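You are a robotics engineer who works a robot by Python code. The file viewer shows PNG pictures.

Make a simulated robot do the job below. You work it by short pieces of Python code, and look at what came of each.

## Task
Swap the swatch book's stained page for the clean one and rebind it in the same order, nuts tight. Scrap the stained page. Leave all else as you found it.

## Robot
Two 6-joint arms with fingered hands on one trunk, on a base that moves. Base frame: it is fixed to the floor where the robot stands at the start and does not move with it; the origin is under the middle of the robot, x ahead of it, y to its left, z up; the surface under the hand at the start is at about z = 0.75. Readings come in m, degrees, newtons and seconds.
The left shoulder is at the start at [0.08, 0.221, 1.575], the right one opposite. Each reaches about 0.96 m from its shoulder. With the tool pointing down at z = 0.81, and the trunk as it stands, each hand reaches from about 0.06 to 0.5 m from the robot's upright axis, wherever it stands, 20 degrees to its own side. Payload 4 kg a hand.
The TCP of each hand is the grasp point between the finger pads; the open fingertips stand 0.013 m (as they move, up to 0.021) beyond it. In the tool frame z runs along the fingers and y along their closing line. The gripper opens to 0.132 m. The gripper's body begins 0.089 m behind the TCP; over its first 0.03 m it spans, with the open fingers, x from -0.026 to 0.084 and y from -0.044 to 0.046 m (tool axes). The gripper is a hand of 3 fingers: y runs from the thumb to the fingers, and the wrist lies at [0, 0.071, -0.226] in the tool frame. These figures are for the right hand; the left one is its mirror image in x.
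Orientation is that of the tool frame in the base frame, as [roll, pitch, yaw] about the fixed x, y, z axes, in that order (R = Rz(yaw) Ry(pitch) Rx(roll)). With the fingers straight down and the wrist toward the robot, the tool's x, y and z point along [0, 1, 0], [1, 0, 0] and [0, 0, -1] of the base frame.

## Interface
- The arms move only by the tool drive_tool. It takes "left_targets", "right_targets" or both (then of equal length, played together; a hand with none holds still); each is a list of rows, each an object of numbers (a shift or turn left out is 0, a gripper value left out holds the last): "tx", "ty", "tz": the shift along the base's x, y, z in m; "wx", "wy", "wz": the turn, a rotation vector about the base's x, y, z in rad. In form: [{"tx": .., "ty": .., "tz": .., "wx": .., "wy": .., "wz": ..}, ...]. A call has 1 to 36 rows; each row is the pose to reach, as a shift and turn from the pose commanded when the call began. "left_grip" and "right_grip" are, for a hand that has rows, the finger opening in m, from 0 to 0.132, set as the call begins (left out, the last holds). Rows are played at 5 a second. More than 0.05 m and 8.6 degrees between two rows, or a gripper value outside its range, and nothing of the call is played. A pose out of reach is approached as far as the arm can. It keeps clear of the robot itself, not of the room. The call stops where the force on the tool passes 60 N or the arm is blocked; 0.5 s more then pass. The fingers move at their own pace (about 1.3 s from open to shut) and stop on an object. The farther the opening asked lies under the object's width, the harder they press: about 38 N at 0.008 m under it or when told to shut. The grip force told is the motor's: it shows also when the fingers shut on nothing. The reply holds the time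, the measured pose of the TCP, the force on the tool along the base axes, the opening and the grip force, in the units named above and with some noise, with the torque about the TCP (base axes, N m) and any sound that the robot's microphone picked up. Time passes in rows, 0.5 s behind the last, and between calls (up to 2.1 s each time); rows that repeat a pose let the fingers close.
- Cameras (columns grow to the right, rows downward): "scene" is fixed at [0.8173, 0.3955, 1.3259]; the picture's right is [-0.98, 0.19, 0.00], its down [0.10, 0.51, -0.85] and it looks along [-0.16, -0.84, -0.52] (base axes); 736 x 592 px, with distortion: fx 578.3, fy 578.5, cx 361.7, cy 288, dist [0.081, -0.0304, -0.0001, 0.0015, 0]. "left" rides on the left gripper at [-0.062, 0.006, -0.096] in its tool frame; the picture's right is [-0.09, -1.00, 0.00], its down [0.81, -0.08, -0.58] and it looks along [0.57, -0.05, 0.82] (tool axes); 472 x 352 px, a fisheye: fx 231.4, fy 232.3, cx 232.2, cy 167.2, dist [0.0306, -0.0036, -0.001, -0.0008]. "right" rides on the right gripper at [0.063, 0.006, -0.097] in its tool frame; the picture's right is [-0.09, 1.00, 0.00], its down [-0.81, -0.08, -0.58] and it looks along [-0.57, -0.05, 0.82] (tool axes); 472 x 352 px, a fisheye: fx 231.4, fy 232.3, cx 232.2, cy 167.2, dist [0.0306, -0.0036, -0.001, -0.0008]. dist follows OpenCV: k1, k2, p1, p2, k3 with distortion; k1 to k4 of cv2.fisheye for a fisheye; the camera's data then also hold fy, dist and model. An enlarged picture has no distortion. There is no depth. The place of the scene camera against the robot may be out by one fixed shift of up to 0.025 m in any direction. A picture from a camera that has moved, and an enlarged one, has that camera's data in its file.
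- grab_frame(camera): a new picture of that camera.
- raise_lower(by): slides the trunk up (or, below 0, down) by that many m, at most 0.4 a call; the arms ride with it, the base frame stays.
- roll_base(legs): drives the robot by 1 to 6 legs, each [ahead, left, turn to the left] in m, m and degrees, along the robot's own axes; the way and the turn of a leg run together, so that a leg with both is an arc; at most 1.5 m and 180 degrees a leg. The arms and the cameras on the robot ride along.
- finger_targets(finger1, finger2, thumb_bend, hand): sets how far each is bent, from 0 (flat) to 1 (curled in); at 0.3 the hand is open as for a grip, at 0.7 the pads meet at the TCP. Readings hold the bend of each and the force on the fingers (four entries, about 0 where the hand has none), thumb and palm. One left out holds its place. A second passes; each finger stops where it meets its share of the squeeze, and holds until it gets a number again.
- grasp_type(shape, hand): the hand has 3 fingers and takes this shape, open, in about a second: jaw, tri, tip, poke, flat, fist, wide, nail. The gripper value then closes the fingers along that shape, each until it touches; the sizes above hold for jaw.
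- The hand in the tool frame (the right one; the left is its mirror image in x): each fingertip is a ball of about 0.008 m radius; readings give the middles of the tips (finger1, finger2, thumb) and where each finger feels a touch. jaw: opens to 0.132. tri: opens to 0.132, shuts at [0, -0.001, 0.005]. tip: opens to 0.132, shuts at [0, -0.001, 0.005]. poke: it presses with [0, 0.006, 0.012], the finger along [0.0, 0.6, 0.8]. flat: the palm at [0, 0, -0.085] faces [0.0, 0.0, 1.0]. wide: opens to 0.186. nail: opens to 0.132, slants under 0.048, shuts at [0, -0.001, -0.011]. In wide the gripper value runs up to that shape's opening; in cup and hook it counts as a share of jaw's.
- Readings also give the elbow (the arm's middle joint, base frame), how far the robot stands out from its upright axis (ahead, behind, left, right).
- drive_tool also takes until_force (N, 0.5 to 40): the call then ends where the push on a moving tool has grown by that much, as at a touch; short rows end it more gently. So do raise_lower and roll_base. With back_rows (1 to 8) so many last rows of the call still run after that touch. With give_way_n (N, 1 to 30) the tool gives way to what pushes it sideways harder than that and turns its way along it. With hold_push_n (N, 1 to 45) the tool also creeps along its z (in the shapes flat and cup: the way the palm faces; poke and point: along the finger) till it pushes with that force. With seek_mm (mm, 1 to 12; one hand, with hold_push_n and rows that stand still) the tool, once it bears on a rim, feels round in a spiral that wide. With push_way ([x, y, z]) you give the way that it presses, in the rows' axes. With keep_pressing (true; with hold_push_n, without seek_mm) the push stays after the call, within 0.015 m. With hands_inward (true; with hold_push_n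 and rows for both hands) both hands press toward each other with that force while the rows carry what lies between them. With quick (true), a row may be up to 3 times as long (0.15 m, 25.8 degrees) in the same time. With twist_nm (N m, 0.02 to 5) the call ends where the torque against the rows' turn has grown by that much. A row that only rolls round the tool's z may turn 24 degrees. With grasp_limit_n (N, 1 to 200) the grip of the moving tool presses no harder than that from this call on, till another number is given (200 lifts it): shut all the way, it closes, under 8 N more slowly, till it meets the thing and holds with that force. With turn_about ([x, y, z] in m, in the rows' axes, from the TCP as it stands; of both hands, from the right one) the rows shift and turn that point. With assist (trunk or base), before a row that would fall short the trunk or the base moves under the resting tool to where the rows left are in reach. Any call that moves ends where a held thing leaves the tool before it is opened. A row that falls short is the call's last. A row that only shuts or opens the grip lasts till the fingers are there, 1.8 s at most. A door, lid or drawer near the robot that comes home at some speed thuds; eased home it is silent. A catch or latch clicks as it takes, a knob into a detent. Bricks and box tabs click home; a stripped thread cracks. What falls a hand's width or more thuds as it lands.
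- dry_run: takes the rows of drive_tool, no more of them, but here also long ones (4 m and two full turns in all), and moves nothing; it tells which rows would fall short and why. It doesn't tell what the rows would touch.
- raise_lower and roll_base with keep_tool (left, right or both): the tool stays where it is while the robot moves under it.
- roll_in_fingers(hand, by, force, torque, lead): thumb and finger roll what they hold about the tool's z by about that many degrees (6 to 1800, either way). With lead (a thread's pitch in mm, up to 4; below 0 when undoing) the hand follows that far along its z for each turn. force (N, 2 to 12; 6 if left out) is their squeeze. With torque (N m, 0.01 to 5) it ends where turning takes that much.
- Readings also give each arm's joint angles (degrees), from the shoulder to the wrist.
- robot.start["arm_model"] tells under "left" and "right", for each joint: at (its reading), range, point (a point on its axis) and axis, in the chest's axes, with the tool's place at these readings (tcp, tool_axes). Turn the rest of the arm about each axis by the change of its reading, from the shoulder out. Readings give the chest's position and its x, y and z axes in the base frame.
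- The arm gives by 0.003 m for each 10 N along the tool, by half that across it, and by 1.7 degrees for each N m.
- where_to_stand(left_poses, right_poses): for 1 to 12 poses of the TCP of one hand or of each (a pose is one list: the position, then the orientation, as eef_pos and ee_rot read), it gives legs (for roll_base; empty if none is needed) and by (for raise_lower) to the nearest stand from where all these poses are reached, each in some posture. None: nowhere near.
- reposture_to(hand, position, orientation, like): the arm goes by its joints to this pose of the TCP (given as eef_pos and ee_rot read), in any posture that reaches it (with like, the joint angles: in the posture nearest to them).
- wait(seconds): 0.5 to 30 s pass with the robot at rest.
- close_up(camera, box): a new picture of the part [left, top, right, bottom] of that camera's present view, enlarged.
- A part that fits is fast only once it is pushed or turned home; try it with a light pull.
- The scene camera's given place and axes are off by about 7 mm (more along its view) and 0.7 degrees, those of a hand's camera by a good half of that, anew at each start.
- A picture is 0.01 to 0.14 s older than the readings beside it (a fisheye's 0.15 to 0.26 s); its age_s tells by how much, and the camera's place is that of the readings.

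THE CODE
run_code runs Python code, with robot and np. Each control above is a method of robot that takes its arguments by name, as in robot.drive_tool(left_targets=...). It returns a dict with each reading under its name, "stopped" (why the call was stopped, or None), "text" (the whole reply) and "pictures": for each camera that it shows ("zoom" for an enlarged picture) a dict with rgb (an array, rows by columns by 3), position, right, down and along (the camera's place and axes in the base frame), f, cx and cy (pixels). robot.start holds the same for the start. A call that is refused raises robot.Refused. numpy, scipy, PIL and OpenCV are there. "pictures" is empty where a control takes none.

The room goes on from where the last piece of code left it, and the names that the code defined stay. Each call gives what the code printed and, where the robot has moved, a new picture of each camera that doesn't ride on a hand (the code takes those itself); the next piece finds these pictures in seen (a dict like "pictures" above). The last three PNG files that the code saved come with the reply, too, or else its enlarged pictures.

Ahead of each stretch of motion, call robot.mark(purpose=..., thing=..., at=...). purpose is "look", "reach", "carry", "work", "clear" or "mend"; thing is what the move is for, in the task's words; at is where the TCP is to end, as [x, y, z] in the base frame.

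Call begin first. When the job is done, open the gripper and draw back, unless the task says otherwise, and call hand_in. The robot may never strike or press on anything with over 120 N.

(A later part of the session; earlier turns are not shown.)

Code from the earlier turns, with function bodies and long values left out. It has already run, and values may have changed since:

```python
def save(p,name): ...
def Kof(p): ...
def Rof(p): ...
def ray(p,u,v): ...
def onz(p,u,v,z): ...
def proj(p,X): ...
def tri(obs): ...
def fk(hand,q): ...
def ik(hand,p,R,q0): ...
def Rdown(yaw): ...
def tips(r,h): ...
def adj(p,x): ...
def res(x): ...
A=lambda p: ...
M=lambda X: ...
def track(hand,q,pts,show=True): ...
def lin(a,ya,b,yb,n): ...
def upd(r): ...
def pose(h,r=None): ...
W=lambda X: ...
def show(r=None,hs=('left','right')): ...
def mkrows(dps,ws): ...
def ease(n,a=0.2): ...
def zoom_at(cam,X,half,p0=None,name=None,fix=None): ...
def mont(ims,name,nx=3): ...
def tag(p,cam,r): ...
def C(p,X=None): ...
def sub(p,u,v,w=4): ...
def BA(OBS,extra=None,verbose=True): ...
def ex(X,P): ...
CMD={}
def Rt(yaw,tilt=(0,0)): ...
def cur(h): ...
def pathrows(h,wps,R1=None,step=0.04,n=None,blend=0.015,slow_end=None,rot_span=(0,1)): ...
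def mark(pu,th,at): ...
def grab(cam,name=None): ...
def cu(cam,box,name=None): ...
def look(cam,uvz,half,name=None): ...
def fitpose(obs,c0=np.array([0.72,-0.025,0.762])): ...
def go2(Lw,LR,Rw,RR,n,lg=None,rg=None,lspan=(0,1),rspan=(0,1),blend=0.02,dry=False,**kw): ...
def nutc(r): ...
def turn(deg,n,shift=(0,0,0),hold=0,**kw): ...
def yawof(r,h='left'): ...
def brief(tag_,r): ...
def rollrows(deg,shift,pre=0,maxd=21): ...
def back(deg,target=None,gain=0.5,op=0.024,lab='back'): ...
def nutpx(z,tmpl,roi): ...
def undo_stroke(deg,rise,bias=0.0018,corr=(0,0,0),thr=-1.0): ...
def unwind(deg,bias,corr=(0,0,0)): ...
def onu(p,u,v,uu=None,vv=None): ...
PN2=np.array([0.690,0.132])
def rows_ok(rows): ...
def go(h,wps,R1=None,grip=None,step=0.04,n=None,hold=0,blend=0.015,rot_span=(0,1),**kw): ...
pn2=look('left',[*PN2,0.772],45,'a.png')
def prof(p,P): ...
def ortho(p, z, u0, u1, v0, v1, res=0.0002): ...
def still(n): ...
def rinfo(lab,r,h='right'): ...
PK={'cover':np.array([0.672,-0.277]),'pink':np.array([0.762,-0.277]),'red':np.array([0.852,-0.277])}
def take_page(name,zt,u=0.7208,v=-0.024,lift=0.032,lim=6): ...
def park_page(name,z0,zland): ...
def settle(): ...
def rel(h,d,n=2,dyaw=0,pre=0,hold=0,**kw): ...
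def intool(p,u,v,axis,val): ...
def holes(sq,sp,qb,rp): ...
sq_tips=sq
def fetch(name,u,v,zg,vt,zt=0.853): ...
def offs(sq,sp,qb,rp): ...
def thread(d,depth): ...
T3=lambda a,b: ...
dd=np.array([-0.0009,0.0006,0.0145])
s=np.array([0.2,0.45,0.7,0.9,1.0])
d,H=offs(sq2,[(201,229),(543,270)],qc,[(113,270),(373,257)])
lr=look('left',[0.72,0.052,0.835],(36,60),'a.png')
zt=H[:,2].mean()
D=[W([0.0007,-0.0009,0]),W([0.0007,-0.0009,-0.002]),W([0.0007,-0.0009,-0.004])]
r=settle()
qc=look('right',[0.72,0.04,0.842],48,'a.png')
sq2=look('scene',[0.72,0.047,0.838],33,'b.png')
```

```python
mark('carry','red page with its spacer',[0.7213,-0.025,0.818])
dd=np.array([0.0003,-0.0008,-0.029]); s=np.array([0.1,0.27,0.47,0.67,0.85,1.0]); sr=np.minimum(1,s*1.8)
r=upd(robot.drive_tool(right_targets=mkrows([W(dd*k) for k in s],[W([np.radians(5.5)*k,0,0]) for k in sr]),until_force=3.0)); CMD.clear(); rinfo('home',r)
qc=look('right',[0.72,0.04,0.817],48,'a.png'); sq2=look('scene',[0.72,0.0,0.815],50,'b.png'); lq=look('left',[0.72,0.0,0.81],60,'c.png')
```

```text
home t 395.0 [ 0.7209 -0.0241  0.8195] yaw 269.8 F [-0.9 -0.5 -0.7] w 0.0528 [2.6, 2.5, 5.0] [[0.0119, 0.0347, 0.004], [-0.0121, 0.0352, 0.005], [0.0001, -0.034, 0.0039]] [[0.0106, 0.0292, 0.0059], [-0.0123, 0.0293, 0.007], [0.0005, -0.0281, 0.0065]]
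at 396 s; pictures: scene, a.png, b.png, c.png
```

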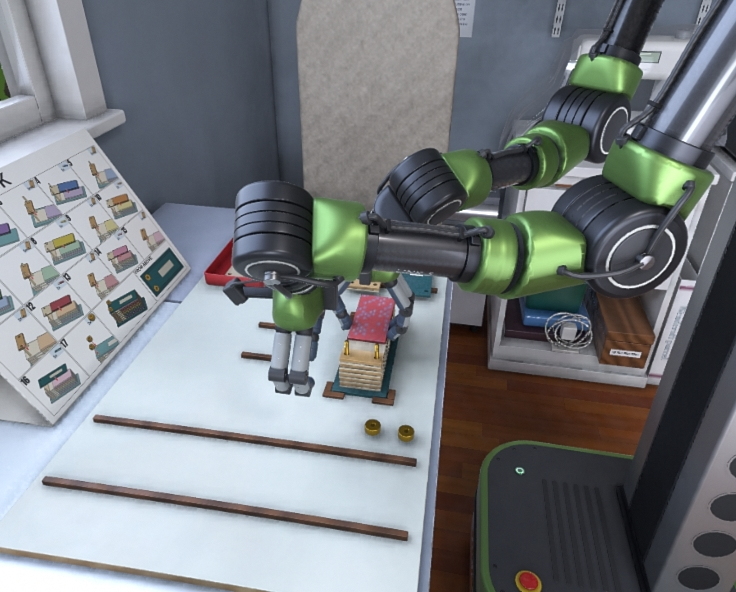

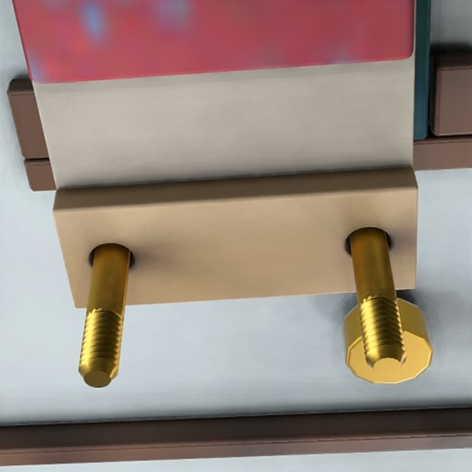

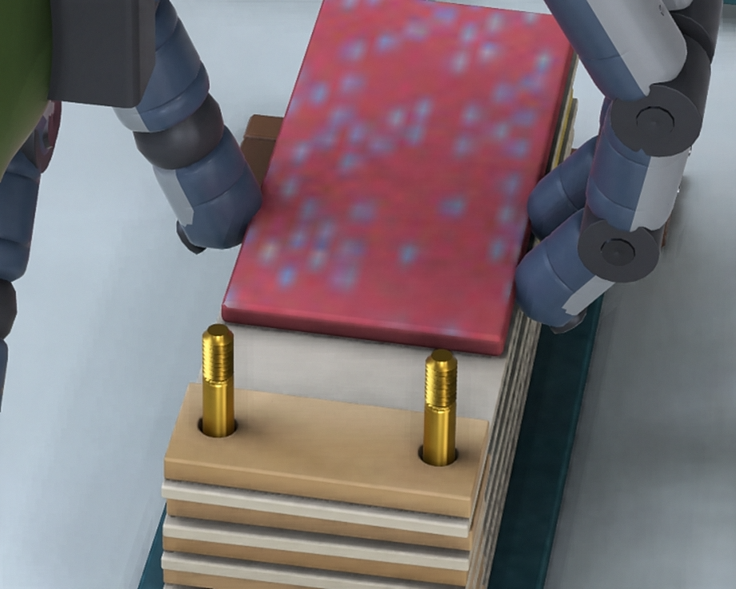

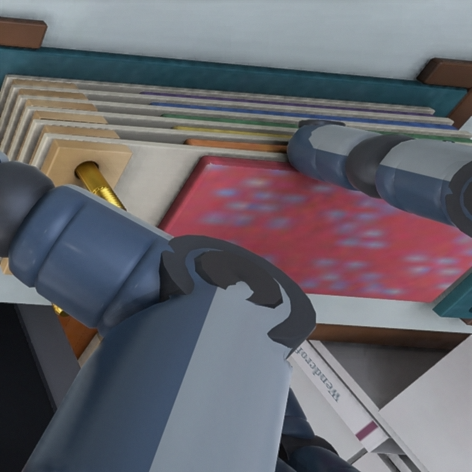

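```python
r=rel('right',[0,0,-0.001],n=1)
mark('clear','red page',[0.7205,-0.024,0.85])
r=upd(robot.drive_tool(right_targets=still(1),right_grip=0.072)); rinfo('open',r); CMD.clear()
mark('reach','pink page with its spacer',[*PK['pink'],0.779])
r=go('right',[[0.7209,-0.024,0.85],[*PK['pink'],0.85],[*PK['pink'],0.797]],Rt(270),n=12,blend=0.03); r=settle()
q1=look('right',[0.762,-0.215,0.773],50,'a.png'); q2=look('right',[0.762,-0.315,0.777],(75,70))
mont([ortho(q1,0.778,0.722,0.802,-0.25,-0.17),ortho(q2,0.777,0.722,0.802,-0.37,-0.27)],'c.png',2); sq2=look('scene',[0.72,0.0,0.815],50,'b.png')
```

```text
open t 400.5 [ 0.7213 -0.0249  0.8195] yaw 269.8 F [ 0.1  0.6 -0.2] w 0.0709 [0.1, 0.0, 0.0] [[0.0119, 0.0437, 0.0042], [-0.0122, 0.0429, 0.0058], [0.0, -0.0451, 0.0041]] None 
t 403.6 stopped: None
  right uvz [ 0.7619 -0.2766  0.7959] rpy [180.   0. -90.] F [-0.1  0.8 -0.4] T [-0.01  0.03  0.03] w 0.0713 ff 0.2 [0.0, 0.1, 0.1, 0.0, 0.1, 0.1] q [-18.5, -1.9, 0.0, 97.1, -13.7, -57.2, -158.4]
at 404 s; pictures: scene, a.png, c.png, b.png
```

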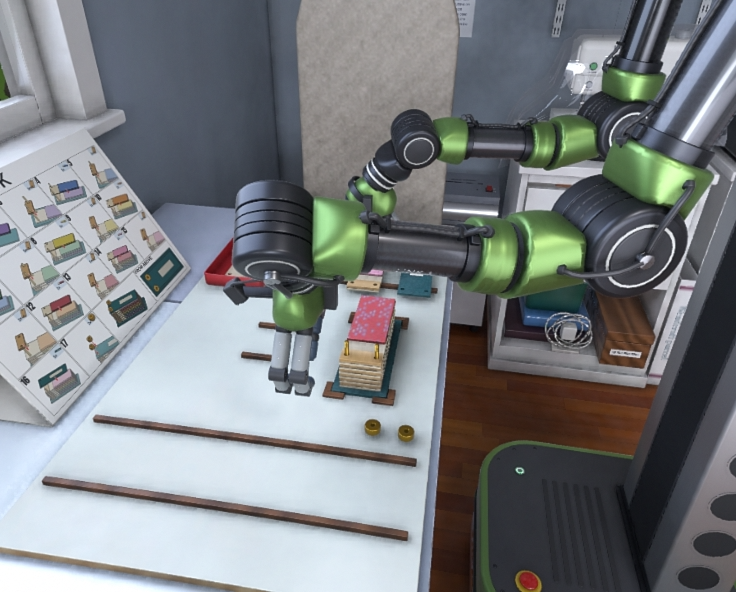

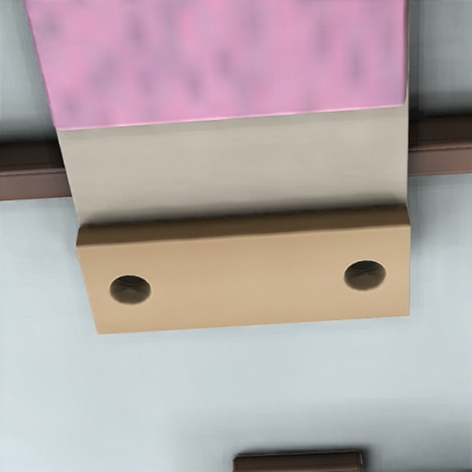

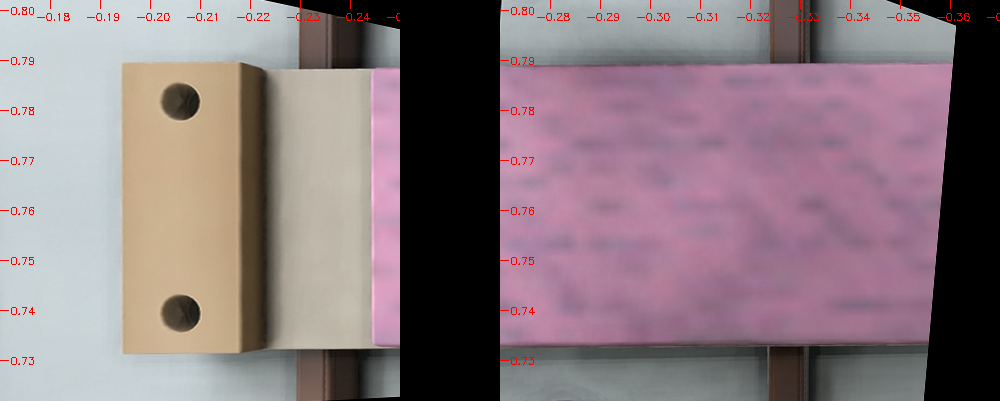

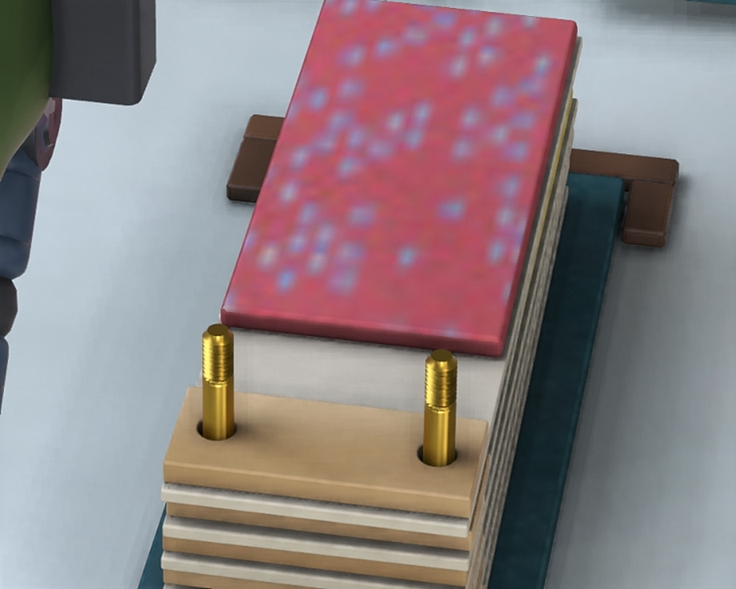

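```python
qb,sq=fetch('pink page with its spacer',0.761,-0.2765,0.779,-0.0235,zt=0.852)
lr=look('left',[0.72,0.052,0.835],(36,60),'c.png')
```

```text
t 405.1 stopped: None
  right uvz [ 0.7601 -0.2769  0.7789] rpy [180.    0.  -89.9] F [-0.3 -0.2  0.1] T [-0.03 -0.02  0.  ] w 0.0713 ff 0.1 [0.0, 0.0, 0.1, 0.0, 0.0, 0.0] q [-18.6, -1.8, 0.0, 94.2, -14.3, -54.6, -157.5]
grip t 406.4 [ 0.76   -0.2768  0.779 ] yaw 270.0 F [-0.4 -0.1  0.5] w 0.054 [2.5, 2.6, 5.3] [[0.0124, 0.0355, 0.0043], [-0.0118, 0.0347, 0.0051], [-0.0002, -0.0352, 0.0039]] [[0.0115, 0.0288, 0.0053], [-0.0123, 0.0289, 0.0059], [-0.0006, -0.0285, 0.0057]] 
t 411.4 stopped: None
  right uvz [ 0.7228 -0.0222  0.8513] rpy [179.4   0.3 -90. ] F [-0.6 -0.3 -0.1] T [-0.02 -0.02 -0.03] w 0.0536 ff 5.9 [2.4, 2.4, 0.1, 0.1, 5.0, 0.0] q [-50.0, 16.0, 0.0, 84.2, -30.1, -74.1, -128.7]
over t 411.9 [ 0.7228 -0.0226  0.8512] yaw 270.0 F [ 0.1  0.5 -0.3] w 0.0536 [2.3, 2.4, 4.9] [[0.0124, 0.0355, 0.0043], [-0.0118, 0.0347, 0.0051], [-0.0002, -0.0352, 0.0039]] [[0.0107, 0.0284, 0.007], [-0.0118, 0.029, 0.0057], [-0.0004, -0.0285, 0.0065]]
at 412 s; pictures: scene, a.png, b.png, c.png
```

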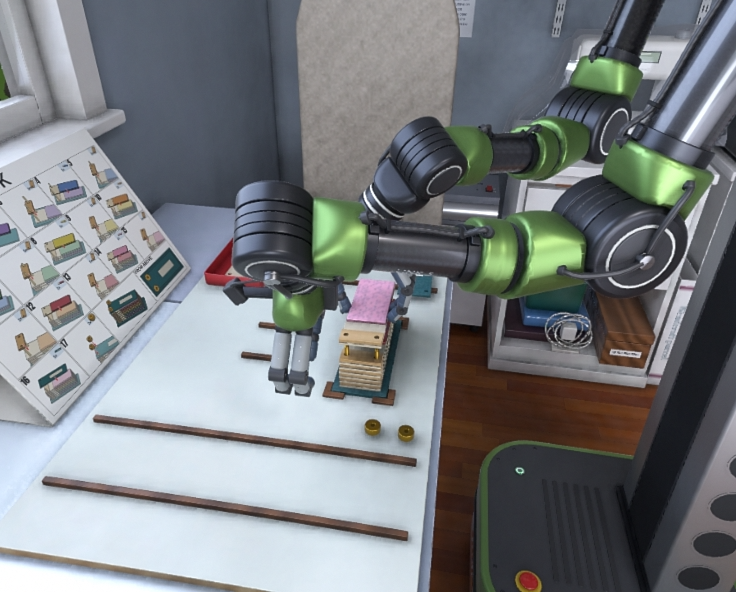

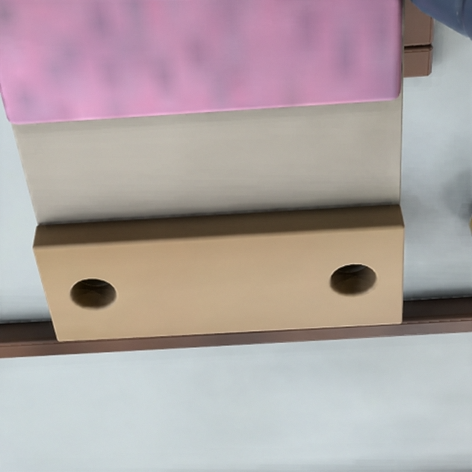

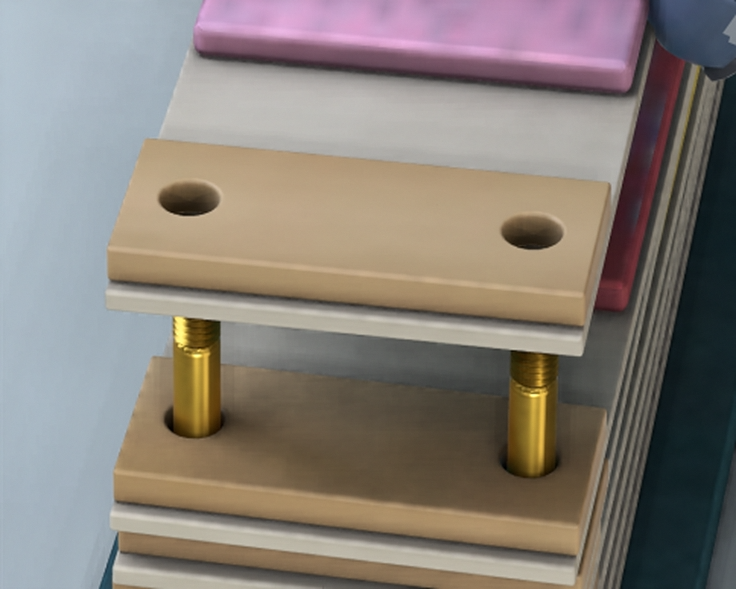

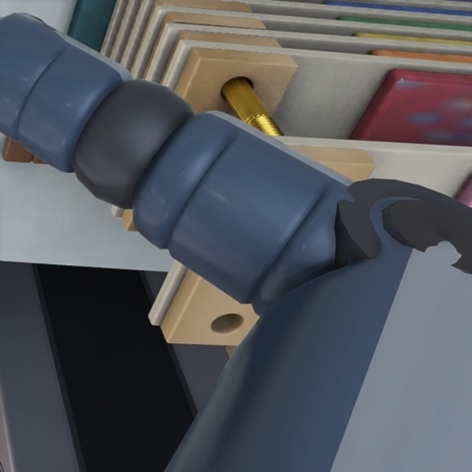

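```python
d,H=offs(sq,[(189,197),(532,231)],qb,[(93,293),(353,279)])
print('near hole scene+left',tri([(C(sq),532,231),(C(lr),227-3,322+2.5)])[1],T3((sq,532,231),(lr,224,324.5)))
zt=H[:,2]
print('card end bottom', M(onz(C(sq),107,307,zt[0]-0.008)),M(onz(C(sq),583,355,zt[1]-0.008)))
print('spacer front',M(onz(C(sq),108,245,zt[0])),M(onz(C(sq),585,292,zt[1])))
```

```text
hole [0.7428 0.0481 0.8507] [0.0005, 0.0005] scene u 0.7423
hole [0.7005 0.0482 0.8514] [0.0004, 0.0004] scene u 0.7001
posts [[0.7416 0.0475 0.8392]
 [0.6995 0.0475 0.8393]] 
shift needed mm [[-0.7 -0.6]
 [-0.6 -0.7]] hole z [0.8507 0.8514]
near hole scene+left [0.0001, 0.0001] [0.7002 0.0476 0.8509]
card end bottom [0.7498 0.0615 0.8427] [0.6918 0.0608 0.8434]
spacer front [0.75   0.0597 0.8507] [0.692  0.059  0.8514]
at 412 s; pictures: none, as the robot has not moved
```

```python
def thread(d,depth):
    D=[W([d[0],d[1],-0.001])]+[W([d[0],d[1],-z]) for z in np.linspace(0.003,depth,3)]
    r=upd(robot.drive_tool(right_targets=mkrows(D,[[0,0,0]]*len(D)))); CMD.pop('right',None); r=settle(); rinfo('in',r)
    return look('right',[0.72,0.04,0.84],48,'a.png'),look('scene',[0.72,0.047,0.838],33,'b.png'),look('left',[0.72,0.052,0.835],(36,60),'c.png')
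qc,sq2,lr=thread([-0.0006,-0.0002],0.008)
print(proj(C(sq2),[W(h+[-0.0006,-0.0002,-0.008]) for h in H]))
```

```text
in t 413.7 [ 0.7208 -0.023   0.8417] yaw 270.0 F [ 0.4 -0.5 -0.2] w 0.0536 [2.4, 2.4, 4.9] [[0.0124, 0.0355, 0.0043], [-0.0118, 0.0347, 0.0051], [-0.0002, -0.0352, 0.0039]] [[0.011, 0.0288, 0.0073], [-0.0116, 0.0282, 0.0063], [-0.0012, -0.0291, 0.0062]] 
[[190.4065 248.2276]
 [531.6604 283.4725]]
at 414 s; pictures: scene, a.png, b.png, c.png
```

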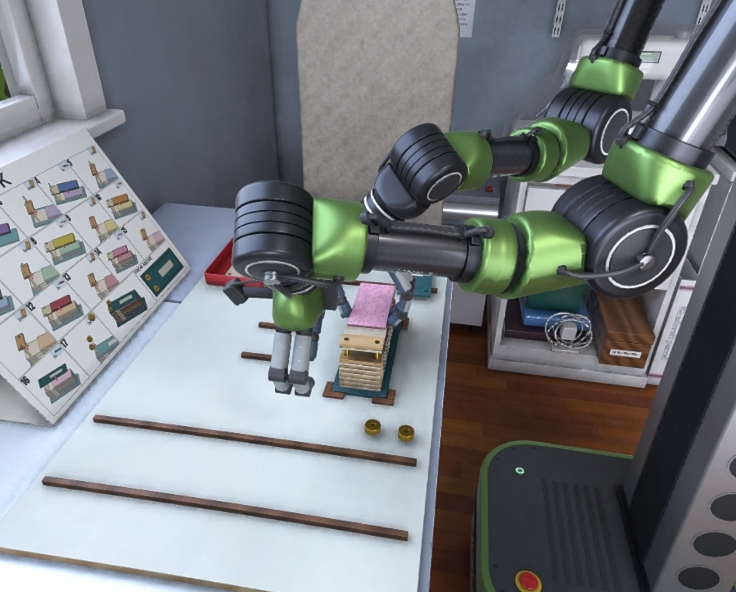

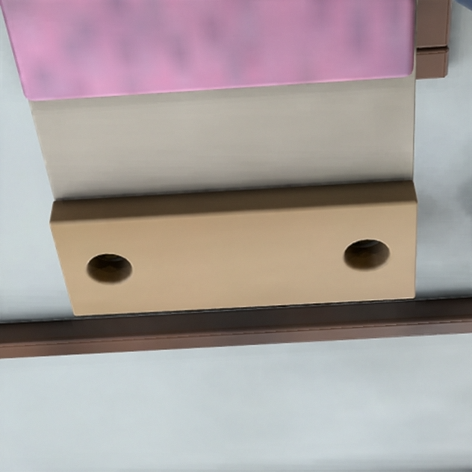

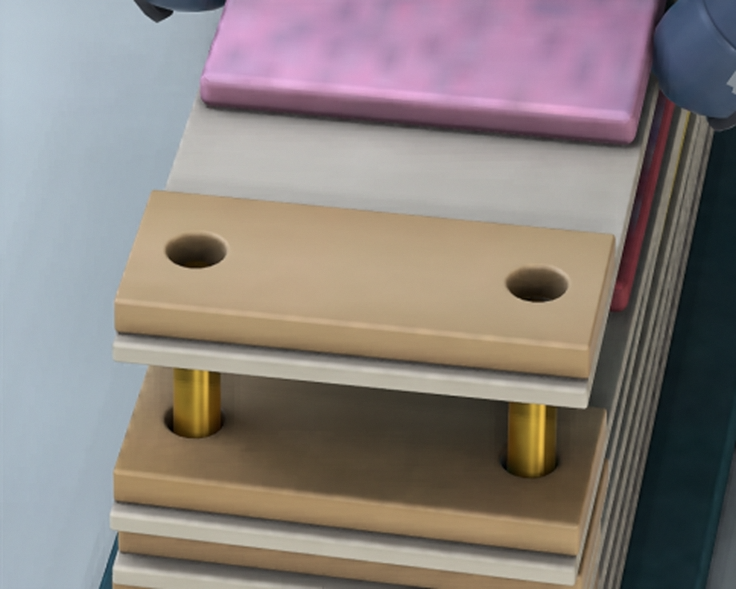

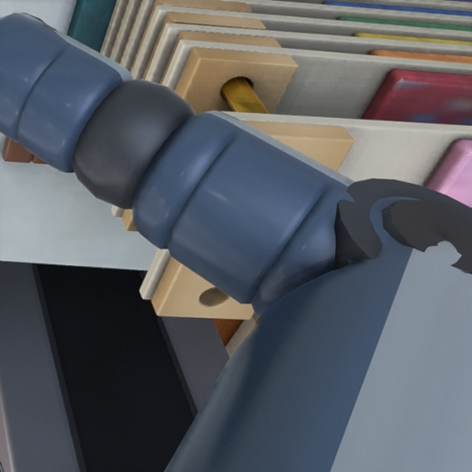

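```python
r=rel('right',[0,0,-0.0175],n=4,until_force=3.0); rinfo('home',r)
sq2=look('scene',[0.72,0.0,0.82],50,'b.png'); qc=look('right',[0.72,0.04,0.825],48,'a.png')
```

```text
home t 415.0 [ 0.722  -0.0228  0.8258] yaw 270.0 F [-0.1 -0.1 -0.1] w 0.0536 [2.5, 2.5, 5.1] [[0.0124, 0.0355, 0.0043], [-0.0118, 0.0347, 0.0051], [-0.0002, -0.0352, 0.0039]] [[0.0116, 0.0292, 0.0062], [-0.0122, 0.0291, 0.0069], [-0.0001, -0.0294, 0.0059]]
at 415 s; pictures: scene, b.png, a.png
```

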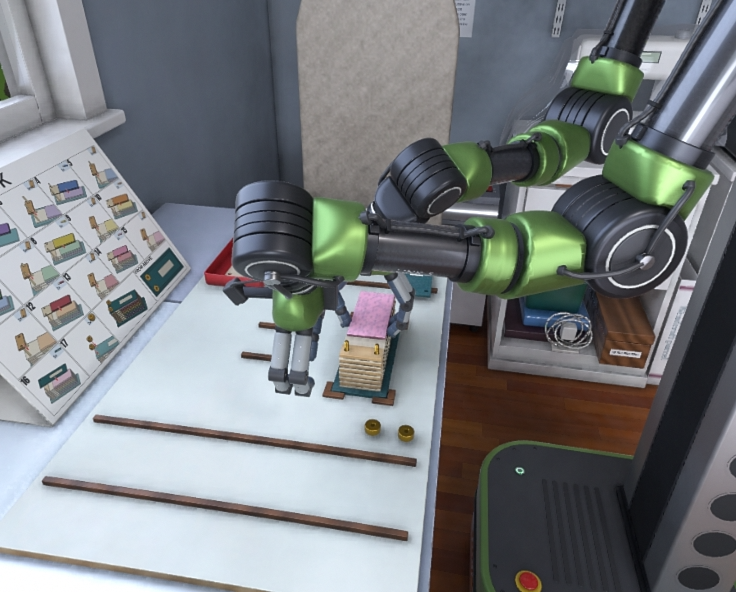

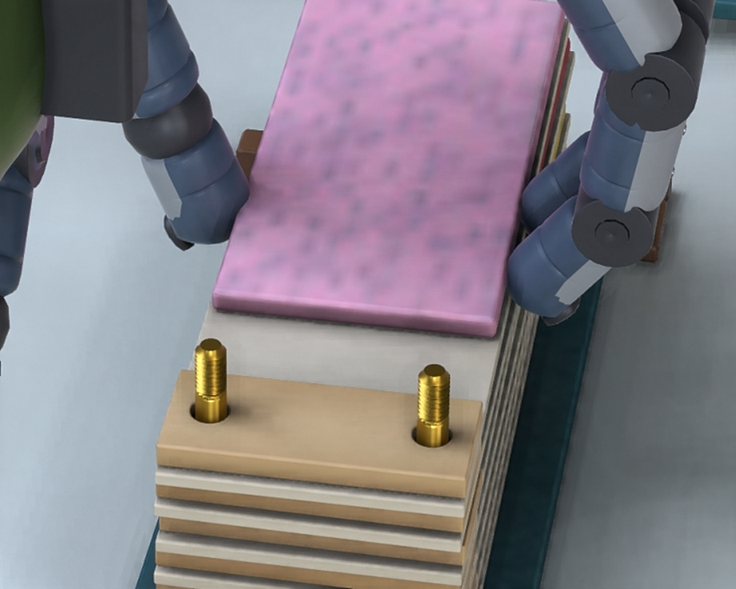

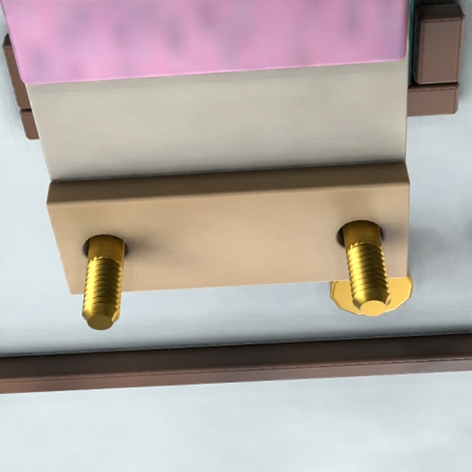

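```python
mark('clear','pink page',[0.7205,-0.024,0.85])
r=upd(robot.drive_tool(right_targets=still(1),right_grip=0.072)); rinfo('open',r); CMD.clear()
mark('reach','cover',[*PK['cover'],0.7785])
r=go('right',[[0.7213,-0.024,0.853],[*PK['cover'],0.853],[*PK['cover'],0.797]],Rt(270.3),n=12,blend=0.03); r=settle()
q1=look('right',[0.672,-0.215,0.773],50); q2=look('right',[0.672,-0.315,0.777],(75,70))
mont([ortho(q1,0.7748,0.632,0.712,-0.25,-0.17),ortho(q2,0.7748,0.632,0.712,-0.37,-0.27)],'c.png',2); sq2=look('scene',[0.72,0.0,0.815],50,'b.png')
```

```text
open t 416.2 [ 0.722  -0.0228  0.8259] yaw 270.0 F [-1.  -0.6 -0.7] w 0.0712 [0.1, 0.1, 0.1] [[0.0122, 0.0433, 0.0051], [-0.0122, 0.0437, 0.0054], [-0.0005, -0.0448, 0.0044]] None 
t 419.1 stopped: None
  right uvz [ 0.6715 -0.2775  0.7964] rpy [179.8   0.1 -89.8] F [-0.1 -0.   0. ] T [ 0.01  0.01 -0.02] w 0.0713 ff 0.0 [0.1, 0.0, 0.0, 0.0, 0.0, 0.0] q [-24.0, -14.8, 0.0, 109.5, -17.4, -58.3, -152.2]
at 420 s; pictures: scene, c.png, b.png
```

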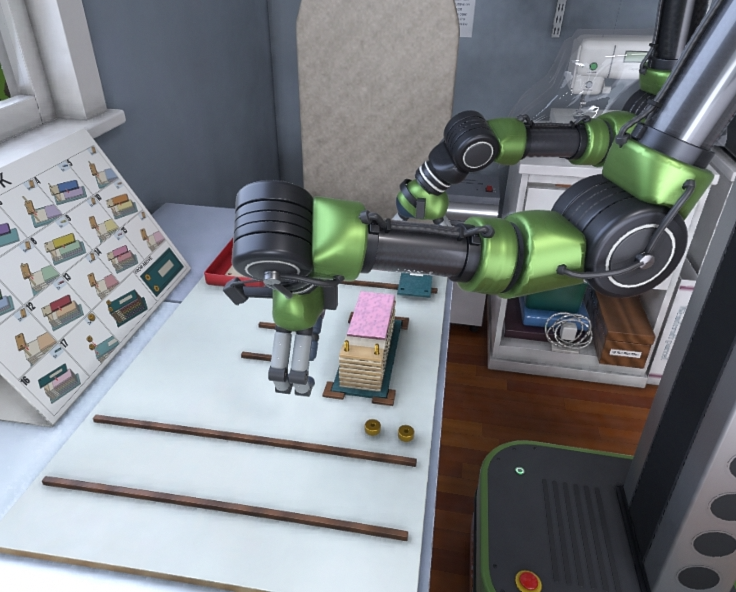

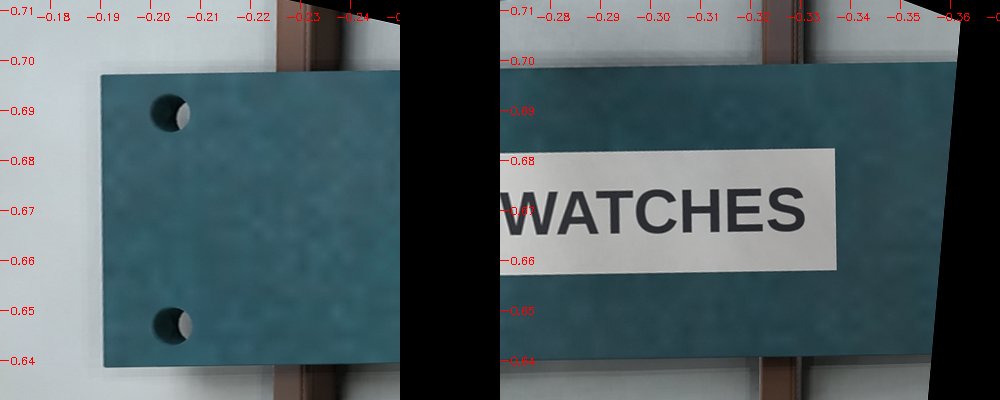

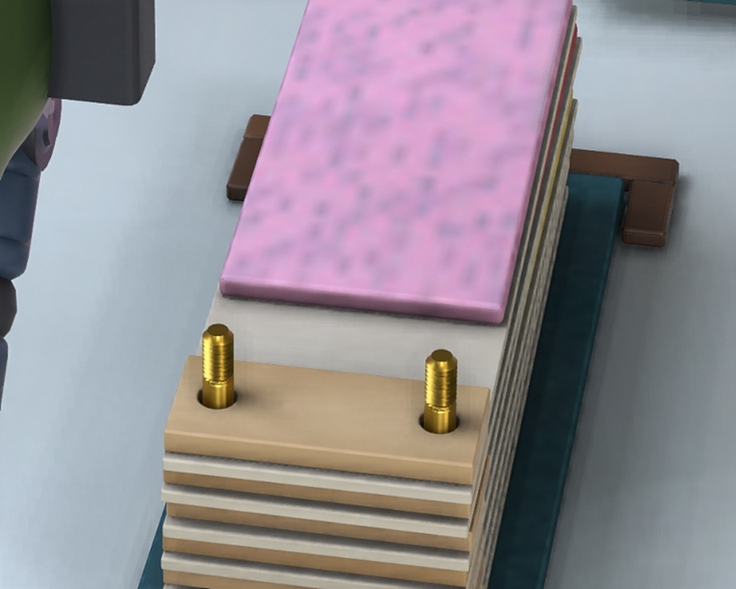

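```python
r=go('right',[[0.670,-0.2755,0.7785]],Rt(270.7),n=3)
r=upd(robot.drive_tool(right_targets=still(2),right_grip=0.05,grasp_limit_n=6)); rinfo('grip',r); CMD.pop('right',None)
mark('carry','cover',[0.7208,-0.024,0.833])
r=go('right',[[0.670,-0.2755,0.86],[0.7208,-0.024,0.86],[0.7208,-0.024,0.852]],Rt(270),n=17,blend=0.045); r=settle(); rinfo('over',r)
qb=look('right',[0.72,0.04,0.845],48,'a.png'); sq=look('scene',[0.72,0.047,0.838],33,'b.png'); lr=look('left',[0.72,0.052,0.835],(36,60),'c.png')
```

```text
t 420.8 stopped: None
  right uvz [ 0.6698 -0.2752  0.7782] rpy [179.8   0.1 -89.4] F [-0.2  0.2 -0.8] T [-0.01  0.01 -0.01] w 0.0713 ff 0.1 [0.0, 0.0, 0.0, 0.0, 0.0, 0.0] q [-24.3, -14.7, 0.0, 106.5, -17.9, -55.5, -151.3]
grip t 422.1 [ 0.6697 -0.2753  0.7782] yaw 270.6 F [ 0.9 -0.1  0.1] w 0.0545 [3.0, 3.0, 6.0] [[0.0115, 0.0363, 0.0049], [-0.0115, 0.0357, 0.005], [0.0001, -0.0357, 0.0043]] [[0.0112, 0.0287, 0.0048], [-0.0121, 0.029, 0.0054], [0.0005, -0.0289, 0.0044]] 
t 426.0 stopped: None
  right uvz [ 0.7207 -0.0245  0.853 ] rpy [-179.8   -0.2  -90.1] F [-0.4  0.1 -0.4] T [ 0.    0.   -0.01] w 0.0544 ff 6.2 [2.8, 2.9, 0.1, 0.0, 5.8, 0.0] q [-50.3, 15.5, 0.0, 85.0, -31.0, -74.4, -128.8]
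over t 426.5 [ 0.7208 -0.0244  0.8531] yaw 270.1 F [-0.4  0.8 -0.5] w 0.0544 [2.7, 3.0, 5.7] [[0.0115, 0.0363, 0.0049], [-0.0115, 0.0357, 0.005], [0.0001, -0.0357, 0.0043]] [[0.0102, 0.0291, 0.0044], [-0.012, 0.0281, 0.0044], [0.0002, -0.0295, 0.0039]]
at 426 s; pictures: scene, a.png, b.png, c.png
```

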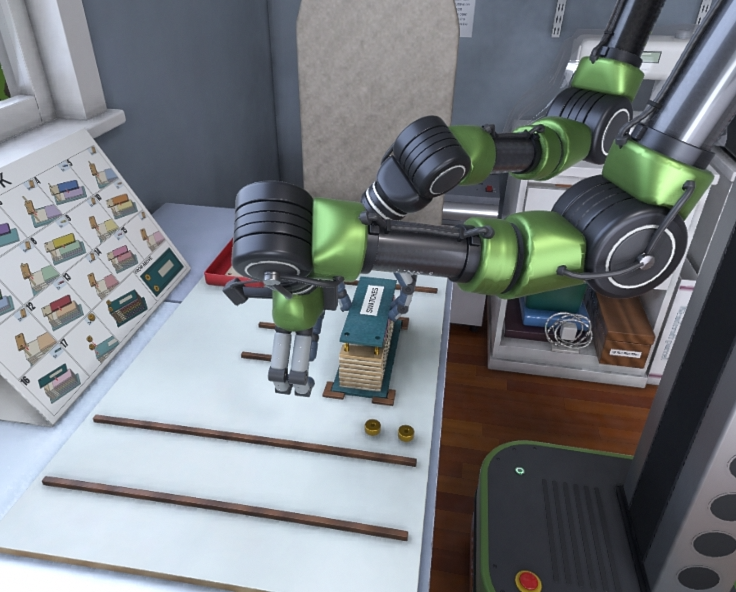

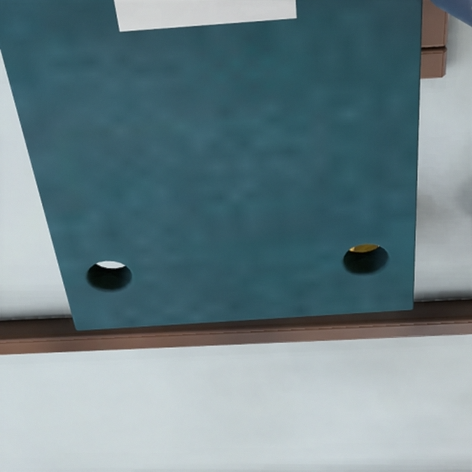

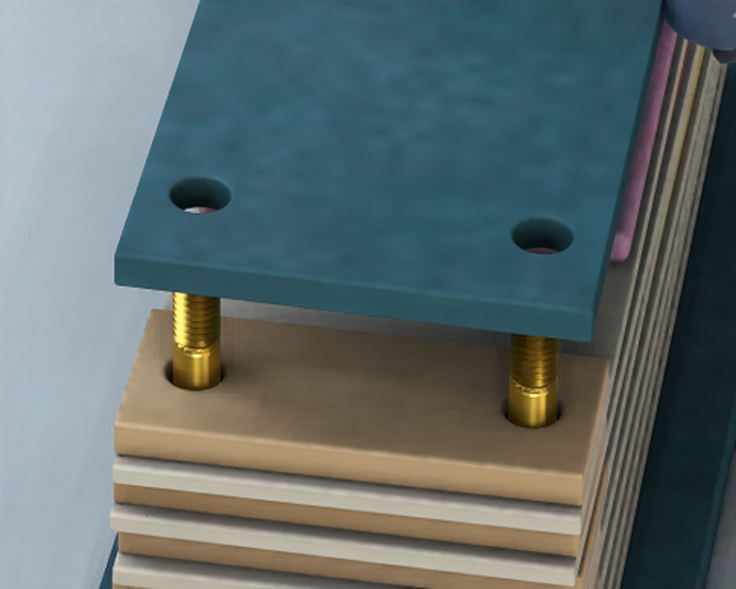

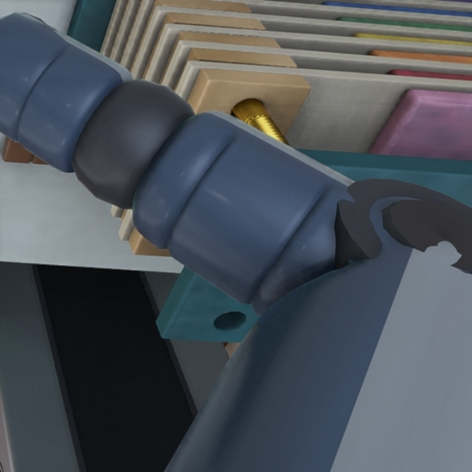

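```python
d,H=offs(sq,[(200,194),(542,235)],qb,[(109,276),(366,259)])
Hl=T3((sq,542,235),(lr,227,323)); print('near hole scene+left',Hl)
dv=0.5*(d[1]+(0.0475-Hl[1])); print(d,dv)
qc,sq2,lr=thread([d[0]*0.8,dv],H[:,2].mean()-0.8385)
```

```text
hole [0.7413 0.0462 0.8498] [0.0, 0.0] scene u 0.7413
hole [0.6991 0.046  0.8494] [0.0, 0.0] scene u 0.6991
posts [[0.7416 0.0475 0.8392]
 [0.6995 0.0475 0.8393]] 
shift needed mm [[0.2 1.3]
 [0.3 1.5]] hole z [0.8498 0.8494]
near hole scene+left [0.6991 0.0459 0.8493]
[0.0003 0.0014] 0.0014914748476537731
in t 428.2 [ 0.7211 -0.024   0.8404] yaw 270.1 F [1.  0.6 0.2] w 0.0544 [3.0, 3.0, 5.8] [[0.0115, 0.0363, 0.0049], [-0.0115, 0.0357, 0.005], [0.0001, -0.0357, 0.0043]] [[0.0107, 0.0289, 0.0049], [-0.0127, 0.0301, 0.0048], [0.0, -0.0293, 0.0042]]
at 428 s; pictures: scene, a.png, b.png, c.png
```

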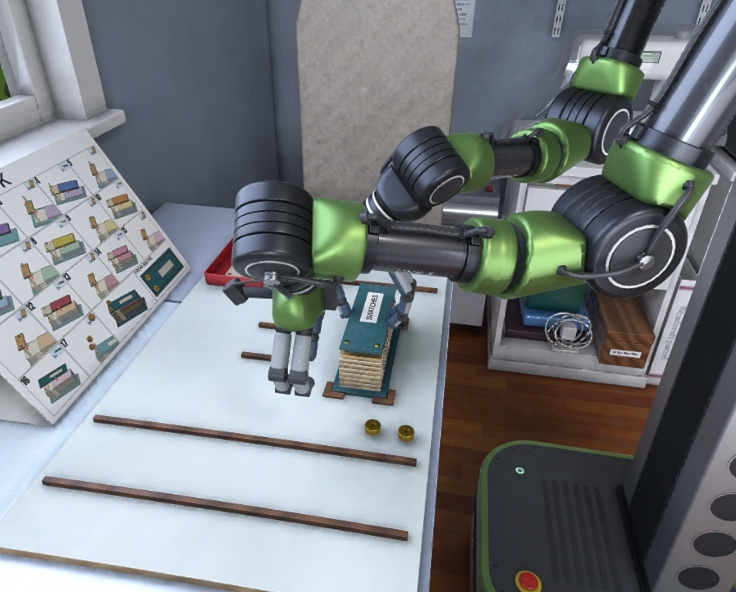

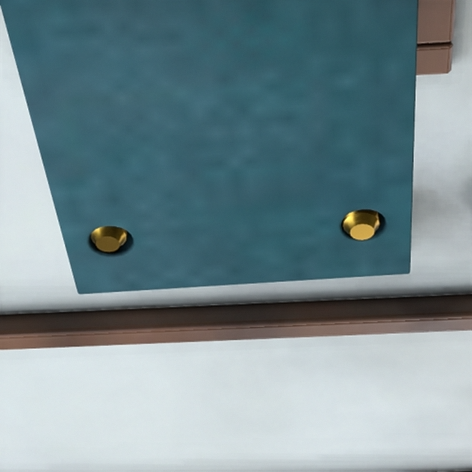

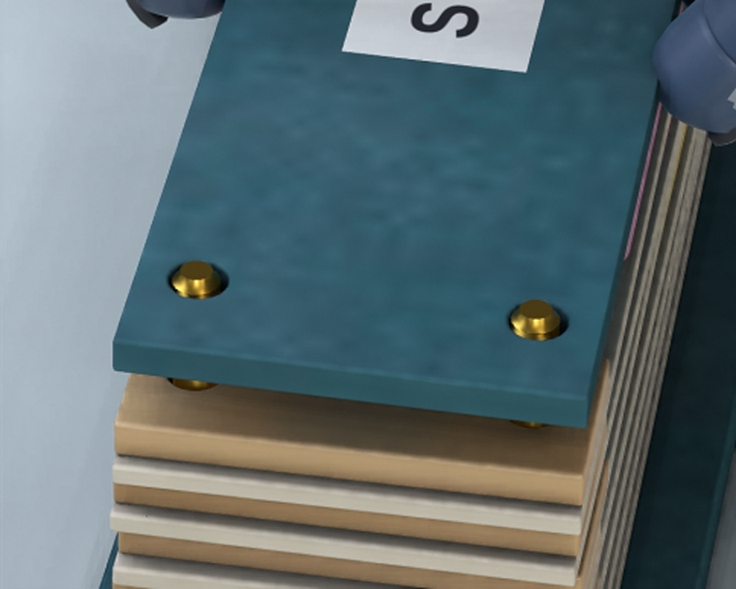

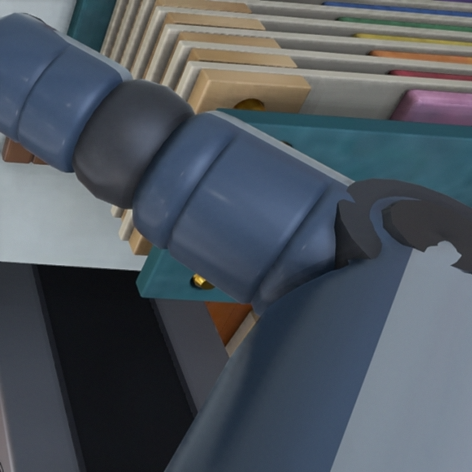

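```python
r=rel('right',[0,0,-0.0085],n=3,until_force=3.0); rinfo('home',r)
mark('clear','cover',[0.7205,-0.058,0.852])
r=upd(robot.drive_tool(right_targets=still(1),right_grip=0.070)); CMD.clear()
r=go('right',[[0.7208,-0.028,0.853],[0.7205,-0.058,0.853]],Rt(280),n=5,blend=0.012,rot_span=(0.4,1))
mark('reach','far nut',[*PN2,0.778])
r=upd(robot.raise_lower(by=0.152,keep_tool='both')); CMD.clear(); show()
r=upd(robot.grasp_type(shape='tip',hand='left'))
sn=look('scene',[0.67,0.132,0.772],45,'b.png'); sq2=look('scene',[0.72,0.0,0.815],55,'a.png')
```

```text
home t 429.2 [ 0.7209 -0.0235  0.8321] yaw 270.1 F [-0.2 -1.7  0.1] w 0.0544 [2.9, 2.9, 5.8] [[0.0115, 0.0363, 0.0049], [-0.0115, 0.0357, 0.005], [0.0001, -0.0357, 0.0043]] [[0.0102, 0.0286, 0.005], [-0.0111, 0.0293, 0.0046], [-0.0005, -0.0292, 0.0042]] 
t 432.0 stopped: None
  right uvz [ 0.7199 -0.0589  0.8538] rpy [179.8   0.1 -80. ] F [-0.7 -0.1  0. ] T [0.01 0.   0.  ] w 0.069 ff 0.0 [0.0, 0.1, 0.0, 0.1, 0.1, 0.0] q [-46.3, 10.5, 0.0, 92.1, -23.6, -70.1, -142.5]
t 434.8 stopped: None
  left uvz [0.7765 0.1418 0.8502] rpy [179.9   0.  179.8] F [0.2 0.3 0.3] T [-0.01  0.05 -0.02] w 0.0336 ff 0.1 [0.0, 0.0, 0.0, 0.0, 0.0, 0.1] q [20.8, 16.5, 0.0, 58.2, 36.9, -90.8, 64.4]
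  right uvz [ 0.7198 -0.057   0.8533] rpy [179.7   0.1 -80. ] F [ 0.4 -0.4  0.4] T [ 0.02 -0.02  0.01] w 0.0689 ff 0.1 [0.1, 0.0, 0.0, 0.0, 0.0, 0.1] q [-46.3, 13.6, 0.0, 62.5, -31.2, -46.5, -128.2]
at 436 s; pictures: scene, b.png, a.png
```

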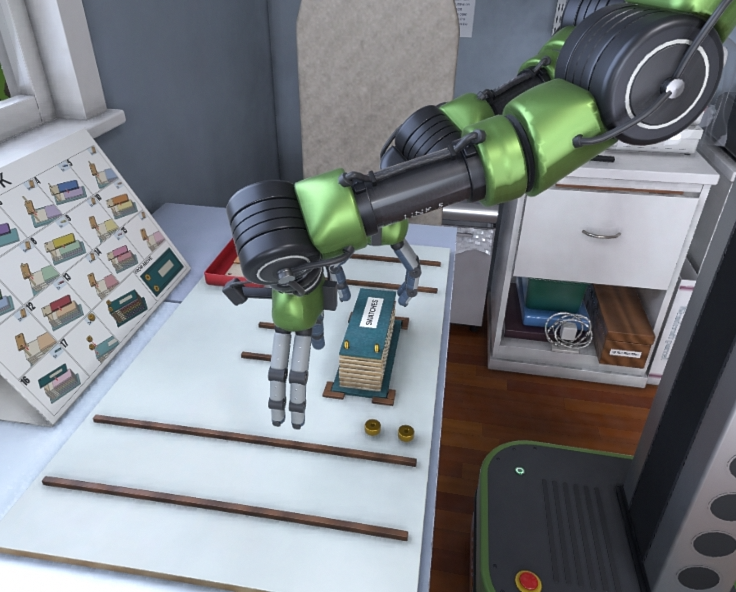

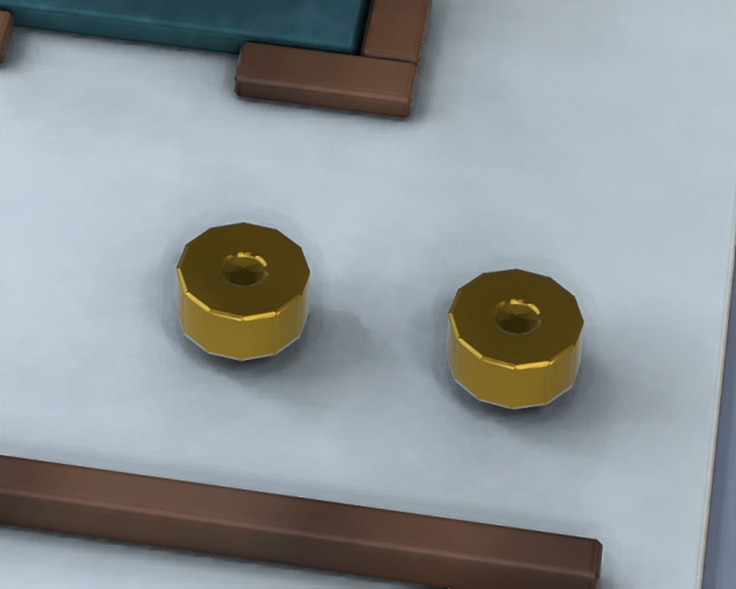

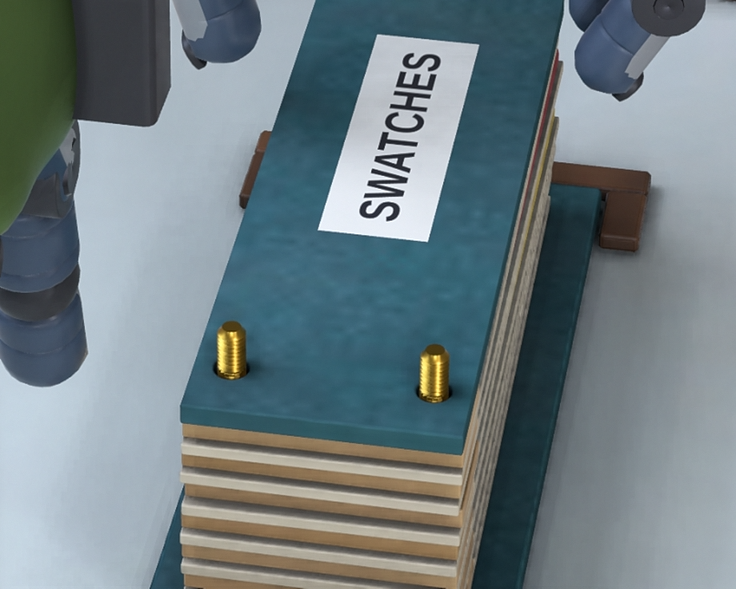

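```python
print(T3((sn,244,268),(pn2,230,253)),M(onz(C(sn),244,268,0.776)),M(onz(C(pn2),230,253,0.776)),M(onz(C(sn),517,316,0.776)))
a,ea=pathrows('left',[[0.69,0.132,0.845],[0.69,0.132,0.797]],Rt(180),n=7,blend=0.03); b,eb=pathrows('right',[[0.7205,-0.058,0.8455]],Rt(280),n=7)
r=upd(robot.drive_tool(left_targets=still(3)+a,right_targets=still(3)+b,left_grip=0.028,right_grip=0.02,grasp_limit_n=200)); CMD.clear(); r=settle(); show()
lq=look('left',[0.69,0.132,0.776],45,'a.png')
```

```text
[0.6904 0.1326 0.7752] [0.6902 0.1333 0.776 ] [0.6908 0.1326 0.776 ] [0.6469 0.1356 0.776 ]
t 440.6 stopped: None
  left uvz [0.691  0.1303 0.7979] rpy [179.9   0.  179.8] F [ 0.7 -0.1  0.9] T [-0.02 -0.04  0.02] w 0.0281 ff 0.0 [0.0, 0.0, 0.1, 0.1, 0.1, 0.1] q [23.9, 5.5, 0.0, 63.3, 36.0, -87.8, 58.5]
  right uvz [ 0.7205 -0.0576  0.8455] rpy [-179.8    0.1  -80. ] F [-0.2 -0.2  0.9] T [ 0.   -0.01  0.02] w 0.0192 ff 0.1 [0.1, 0.1, 0.0, 0.0, 0.0, 0.0] q [-46.3, 14.1, 0.0, 60.4, -32.5, -44.9, -126.7]
at 441 s; pictures: scene, a.png
```

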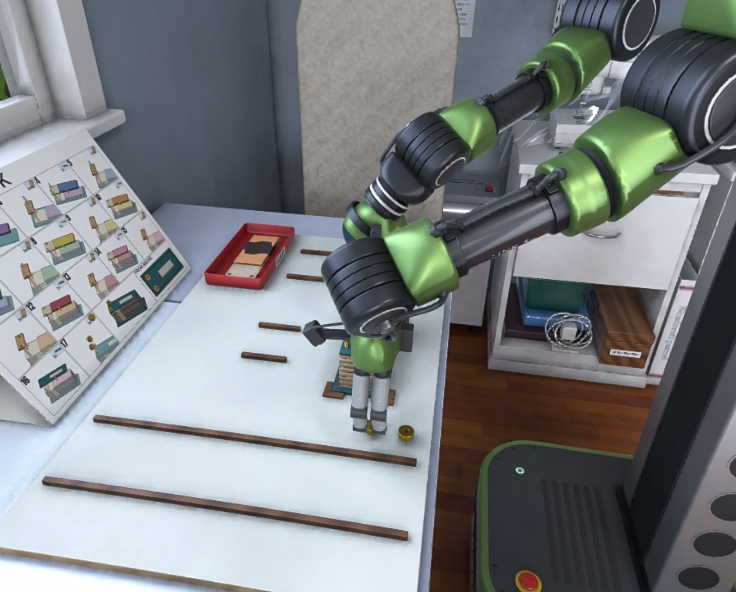

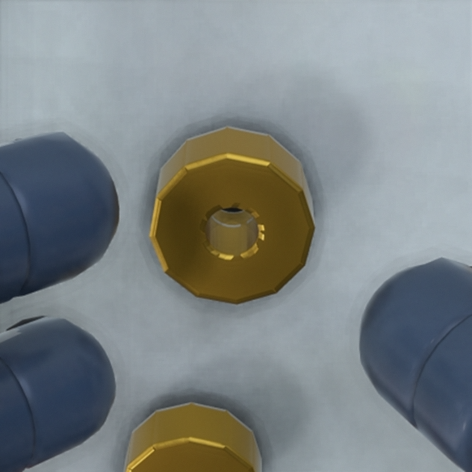

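```python
def pick_nut(px,lq,press=0.0):
    X=M(onz(C(lq),*px,0.7757)); now=M(pose('left')[0]); print('nut',X)
    d=np.array([X[0]-now[0],X[1]-0.0015-now[1],0.7768-now[2]]); s=np.array([0.25,0.6,0.87,1.0])
    a={'left_targets':mkrows([W(d*k) for k in s],[[0,0,0]]*4)}
    if press: a['right_targets']=mkrows([[0,0,-press*k] for k in (0.3,0.55,0.8,1)],[[0,0,0]]*4)
    r=upd(robot.drive_tool(**a)); CMD.clear(); brief('down',r)
    r=upd(robot.drive_tool(left_targets=still(3),left_grip=0.0115,grasp_limit_n=4)); rinfo('grip',r,'left'); print(nutc(r))
    a_=cu('left',[187,120,277,210])
    r=rel('left',[0,0,0.012],n=2); r=settle(); rinfo('lift',r,'left'); print(nutc(r))
    b_=cu('left',[187,120,277,210]); mont([a_,b_],'a.png',2); return b_
ln=pick_nut((232,229),lq,press=0.0065)
```

```text
nut [0.6915 0.1328 0.7757]
down t 442.0 [0.6897 0.1322 0.7764] yaw 179.8 F [ 0.2  0.2 -0.3] Tz 0.0 w 0.0281 [0.0, 0.0, 0.0] Fr 8.1 
grip t 443.3 [0.6896 0.1321 0.7765] yaw 179.8 F [ 0.1 -0.5 -0.3] w 0.0147 [1.1, 0.4, 1.5] [[-0.0124, 0.0147, 0.0042], [0.0121, 0.0126, 0.0048], [0.0006, -0.016, 0.004]] [[-0.0071, 0.0103, 0.0051], None, [0.0, -0.0078, 0.004]] 
(array([-0.0012,  0.0013]), np.float64(0.017431712685527564))
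lift t 444.8 [0.6888 0.1309 0.7899] yaw 179.8 F [-0.8  0.5  0.9] w 0.0155 [1.3, 0.4, 1.6] [[-0.0124, 0.0147, 0.0042], [0.0119, 0.0136, 0.0052], [-0.0008, -0.0148, 0.0023]] [[-0.0076, 0.0112, 0.0056], [0.0057, 0.0078, 0.0034], [0.0004, -0.0076, 0.0038]] 
(array([-0.0008,  0.0022]), np.float64(0.01703486178734203))
at 445 s; pictures: scene, a.png
```

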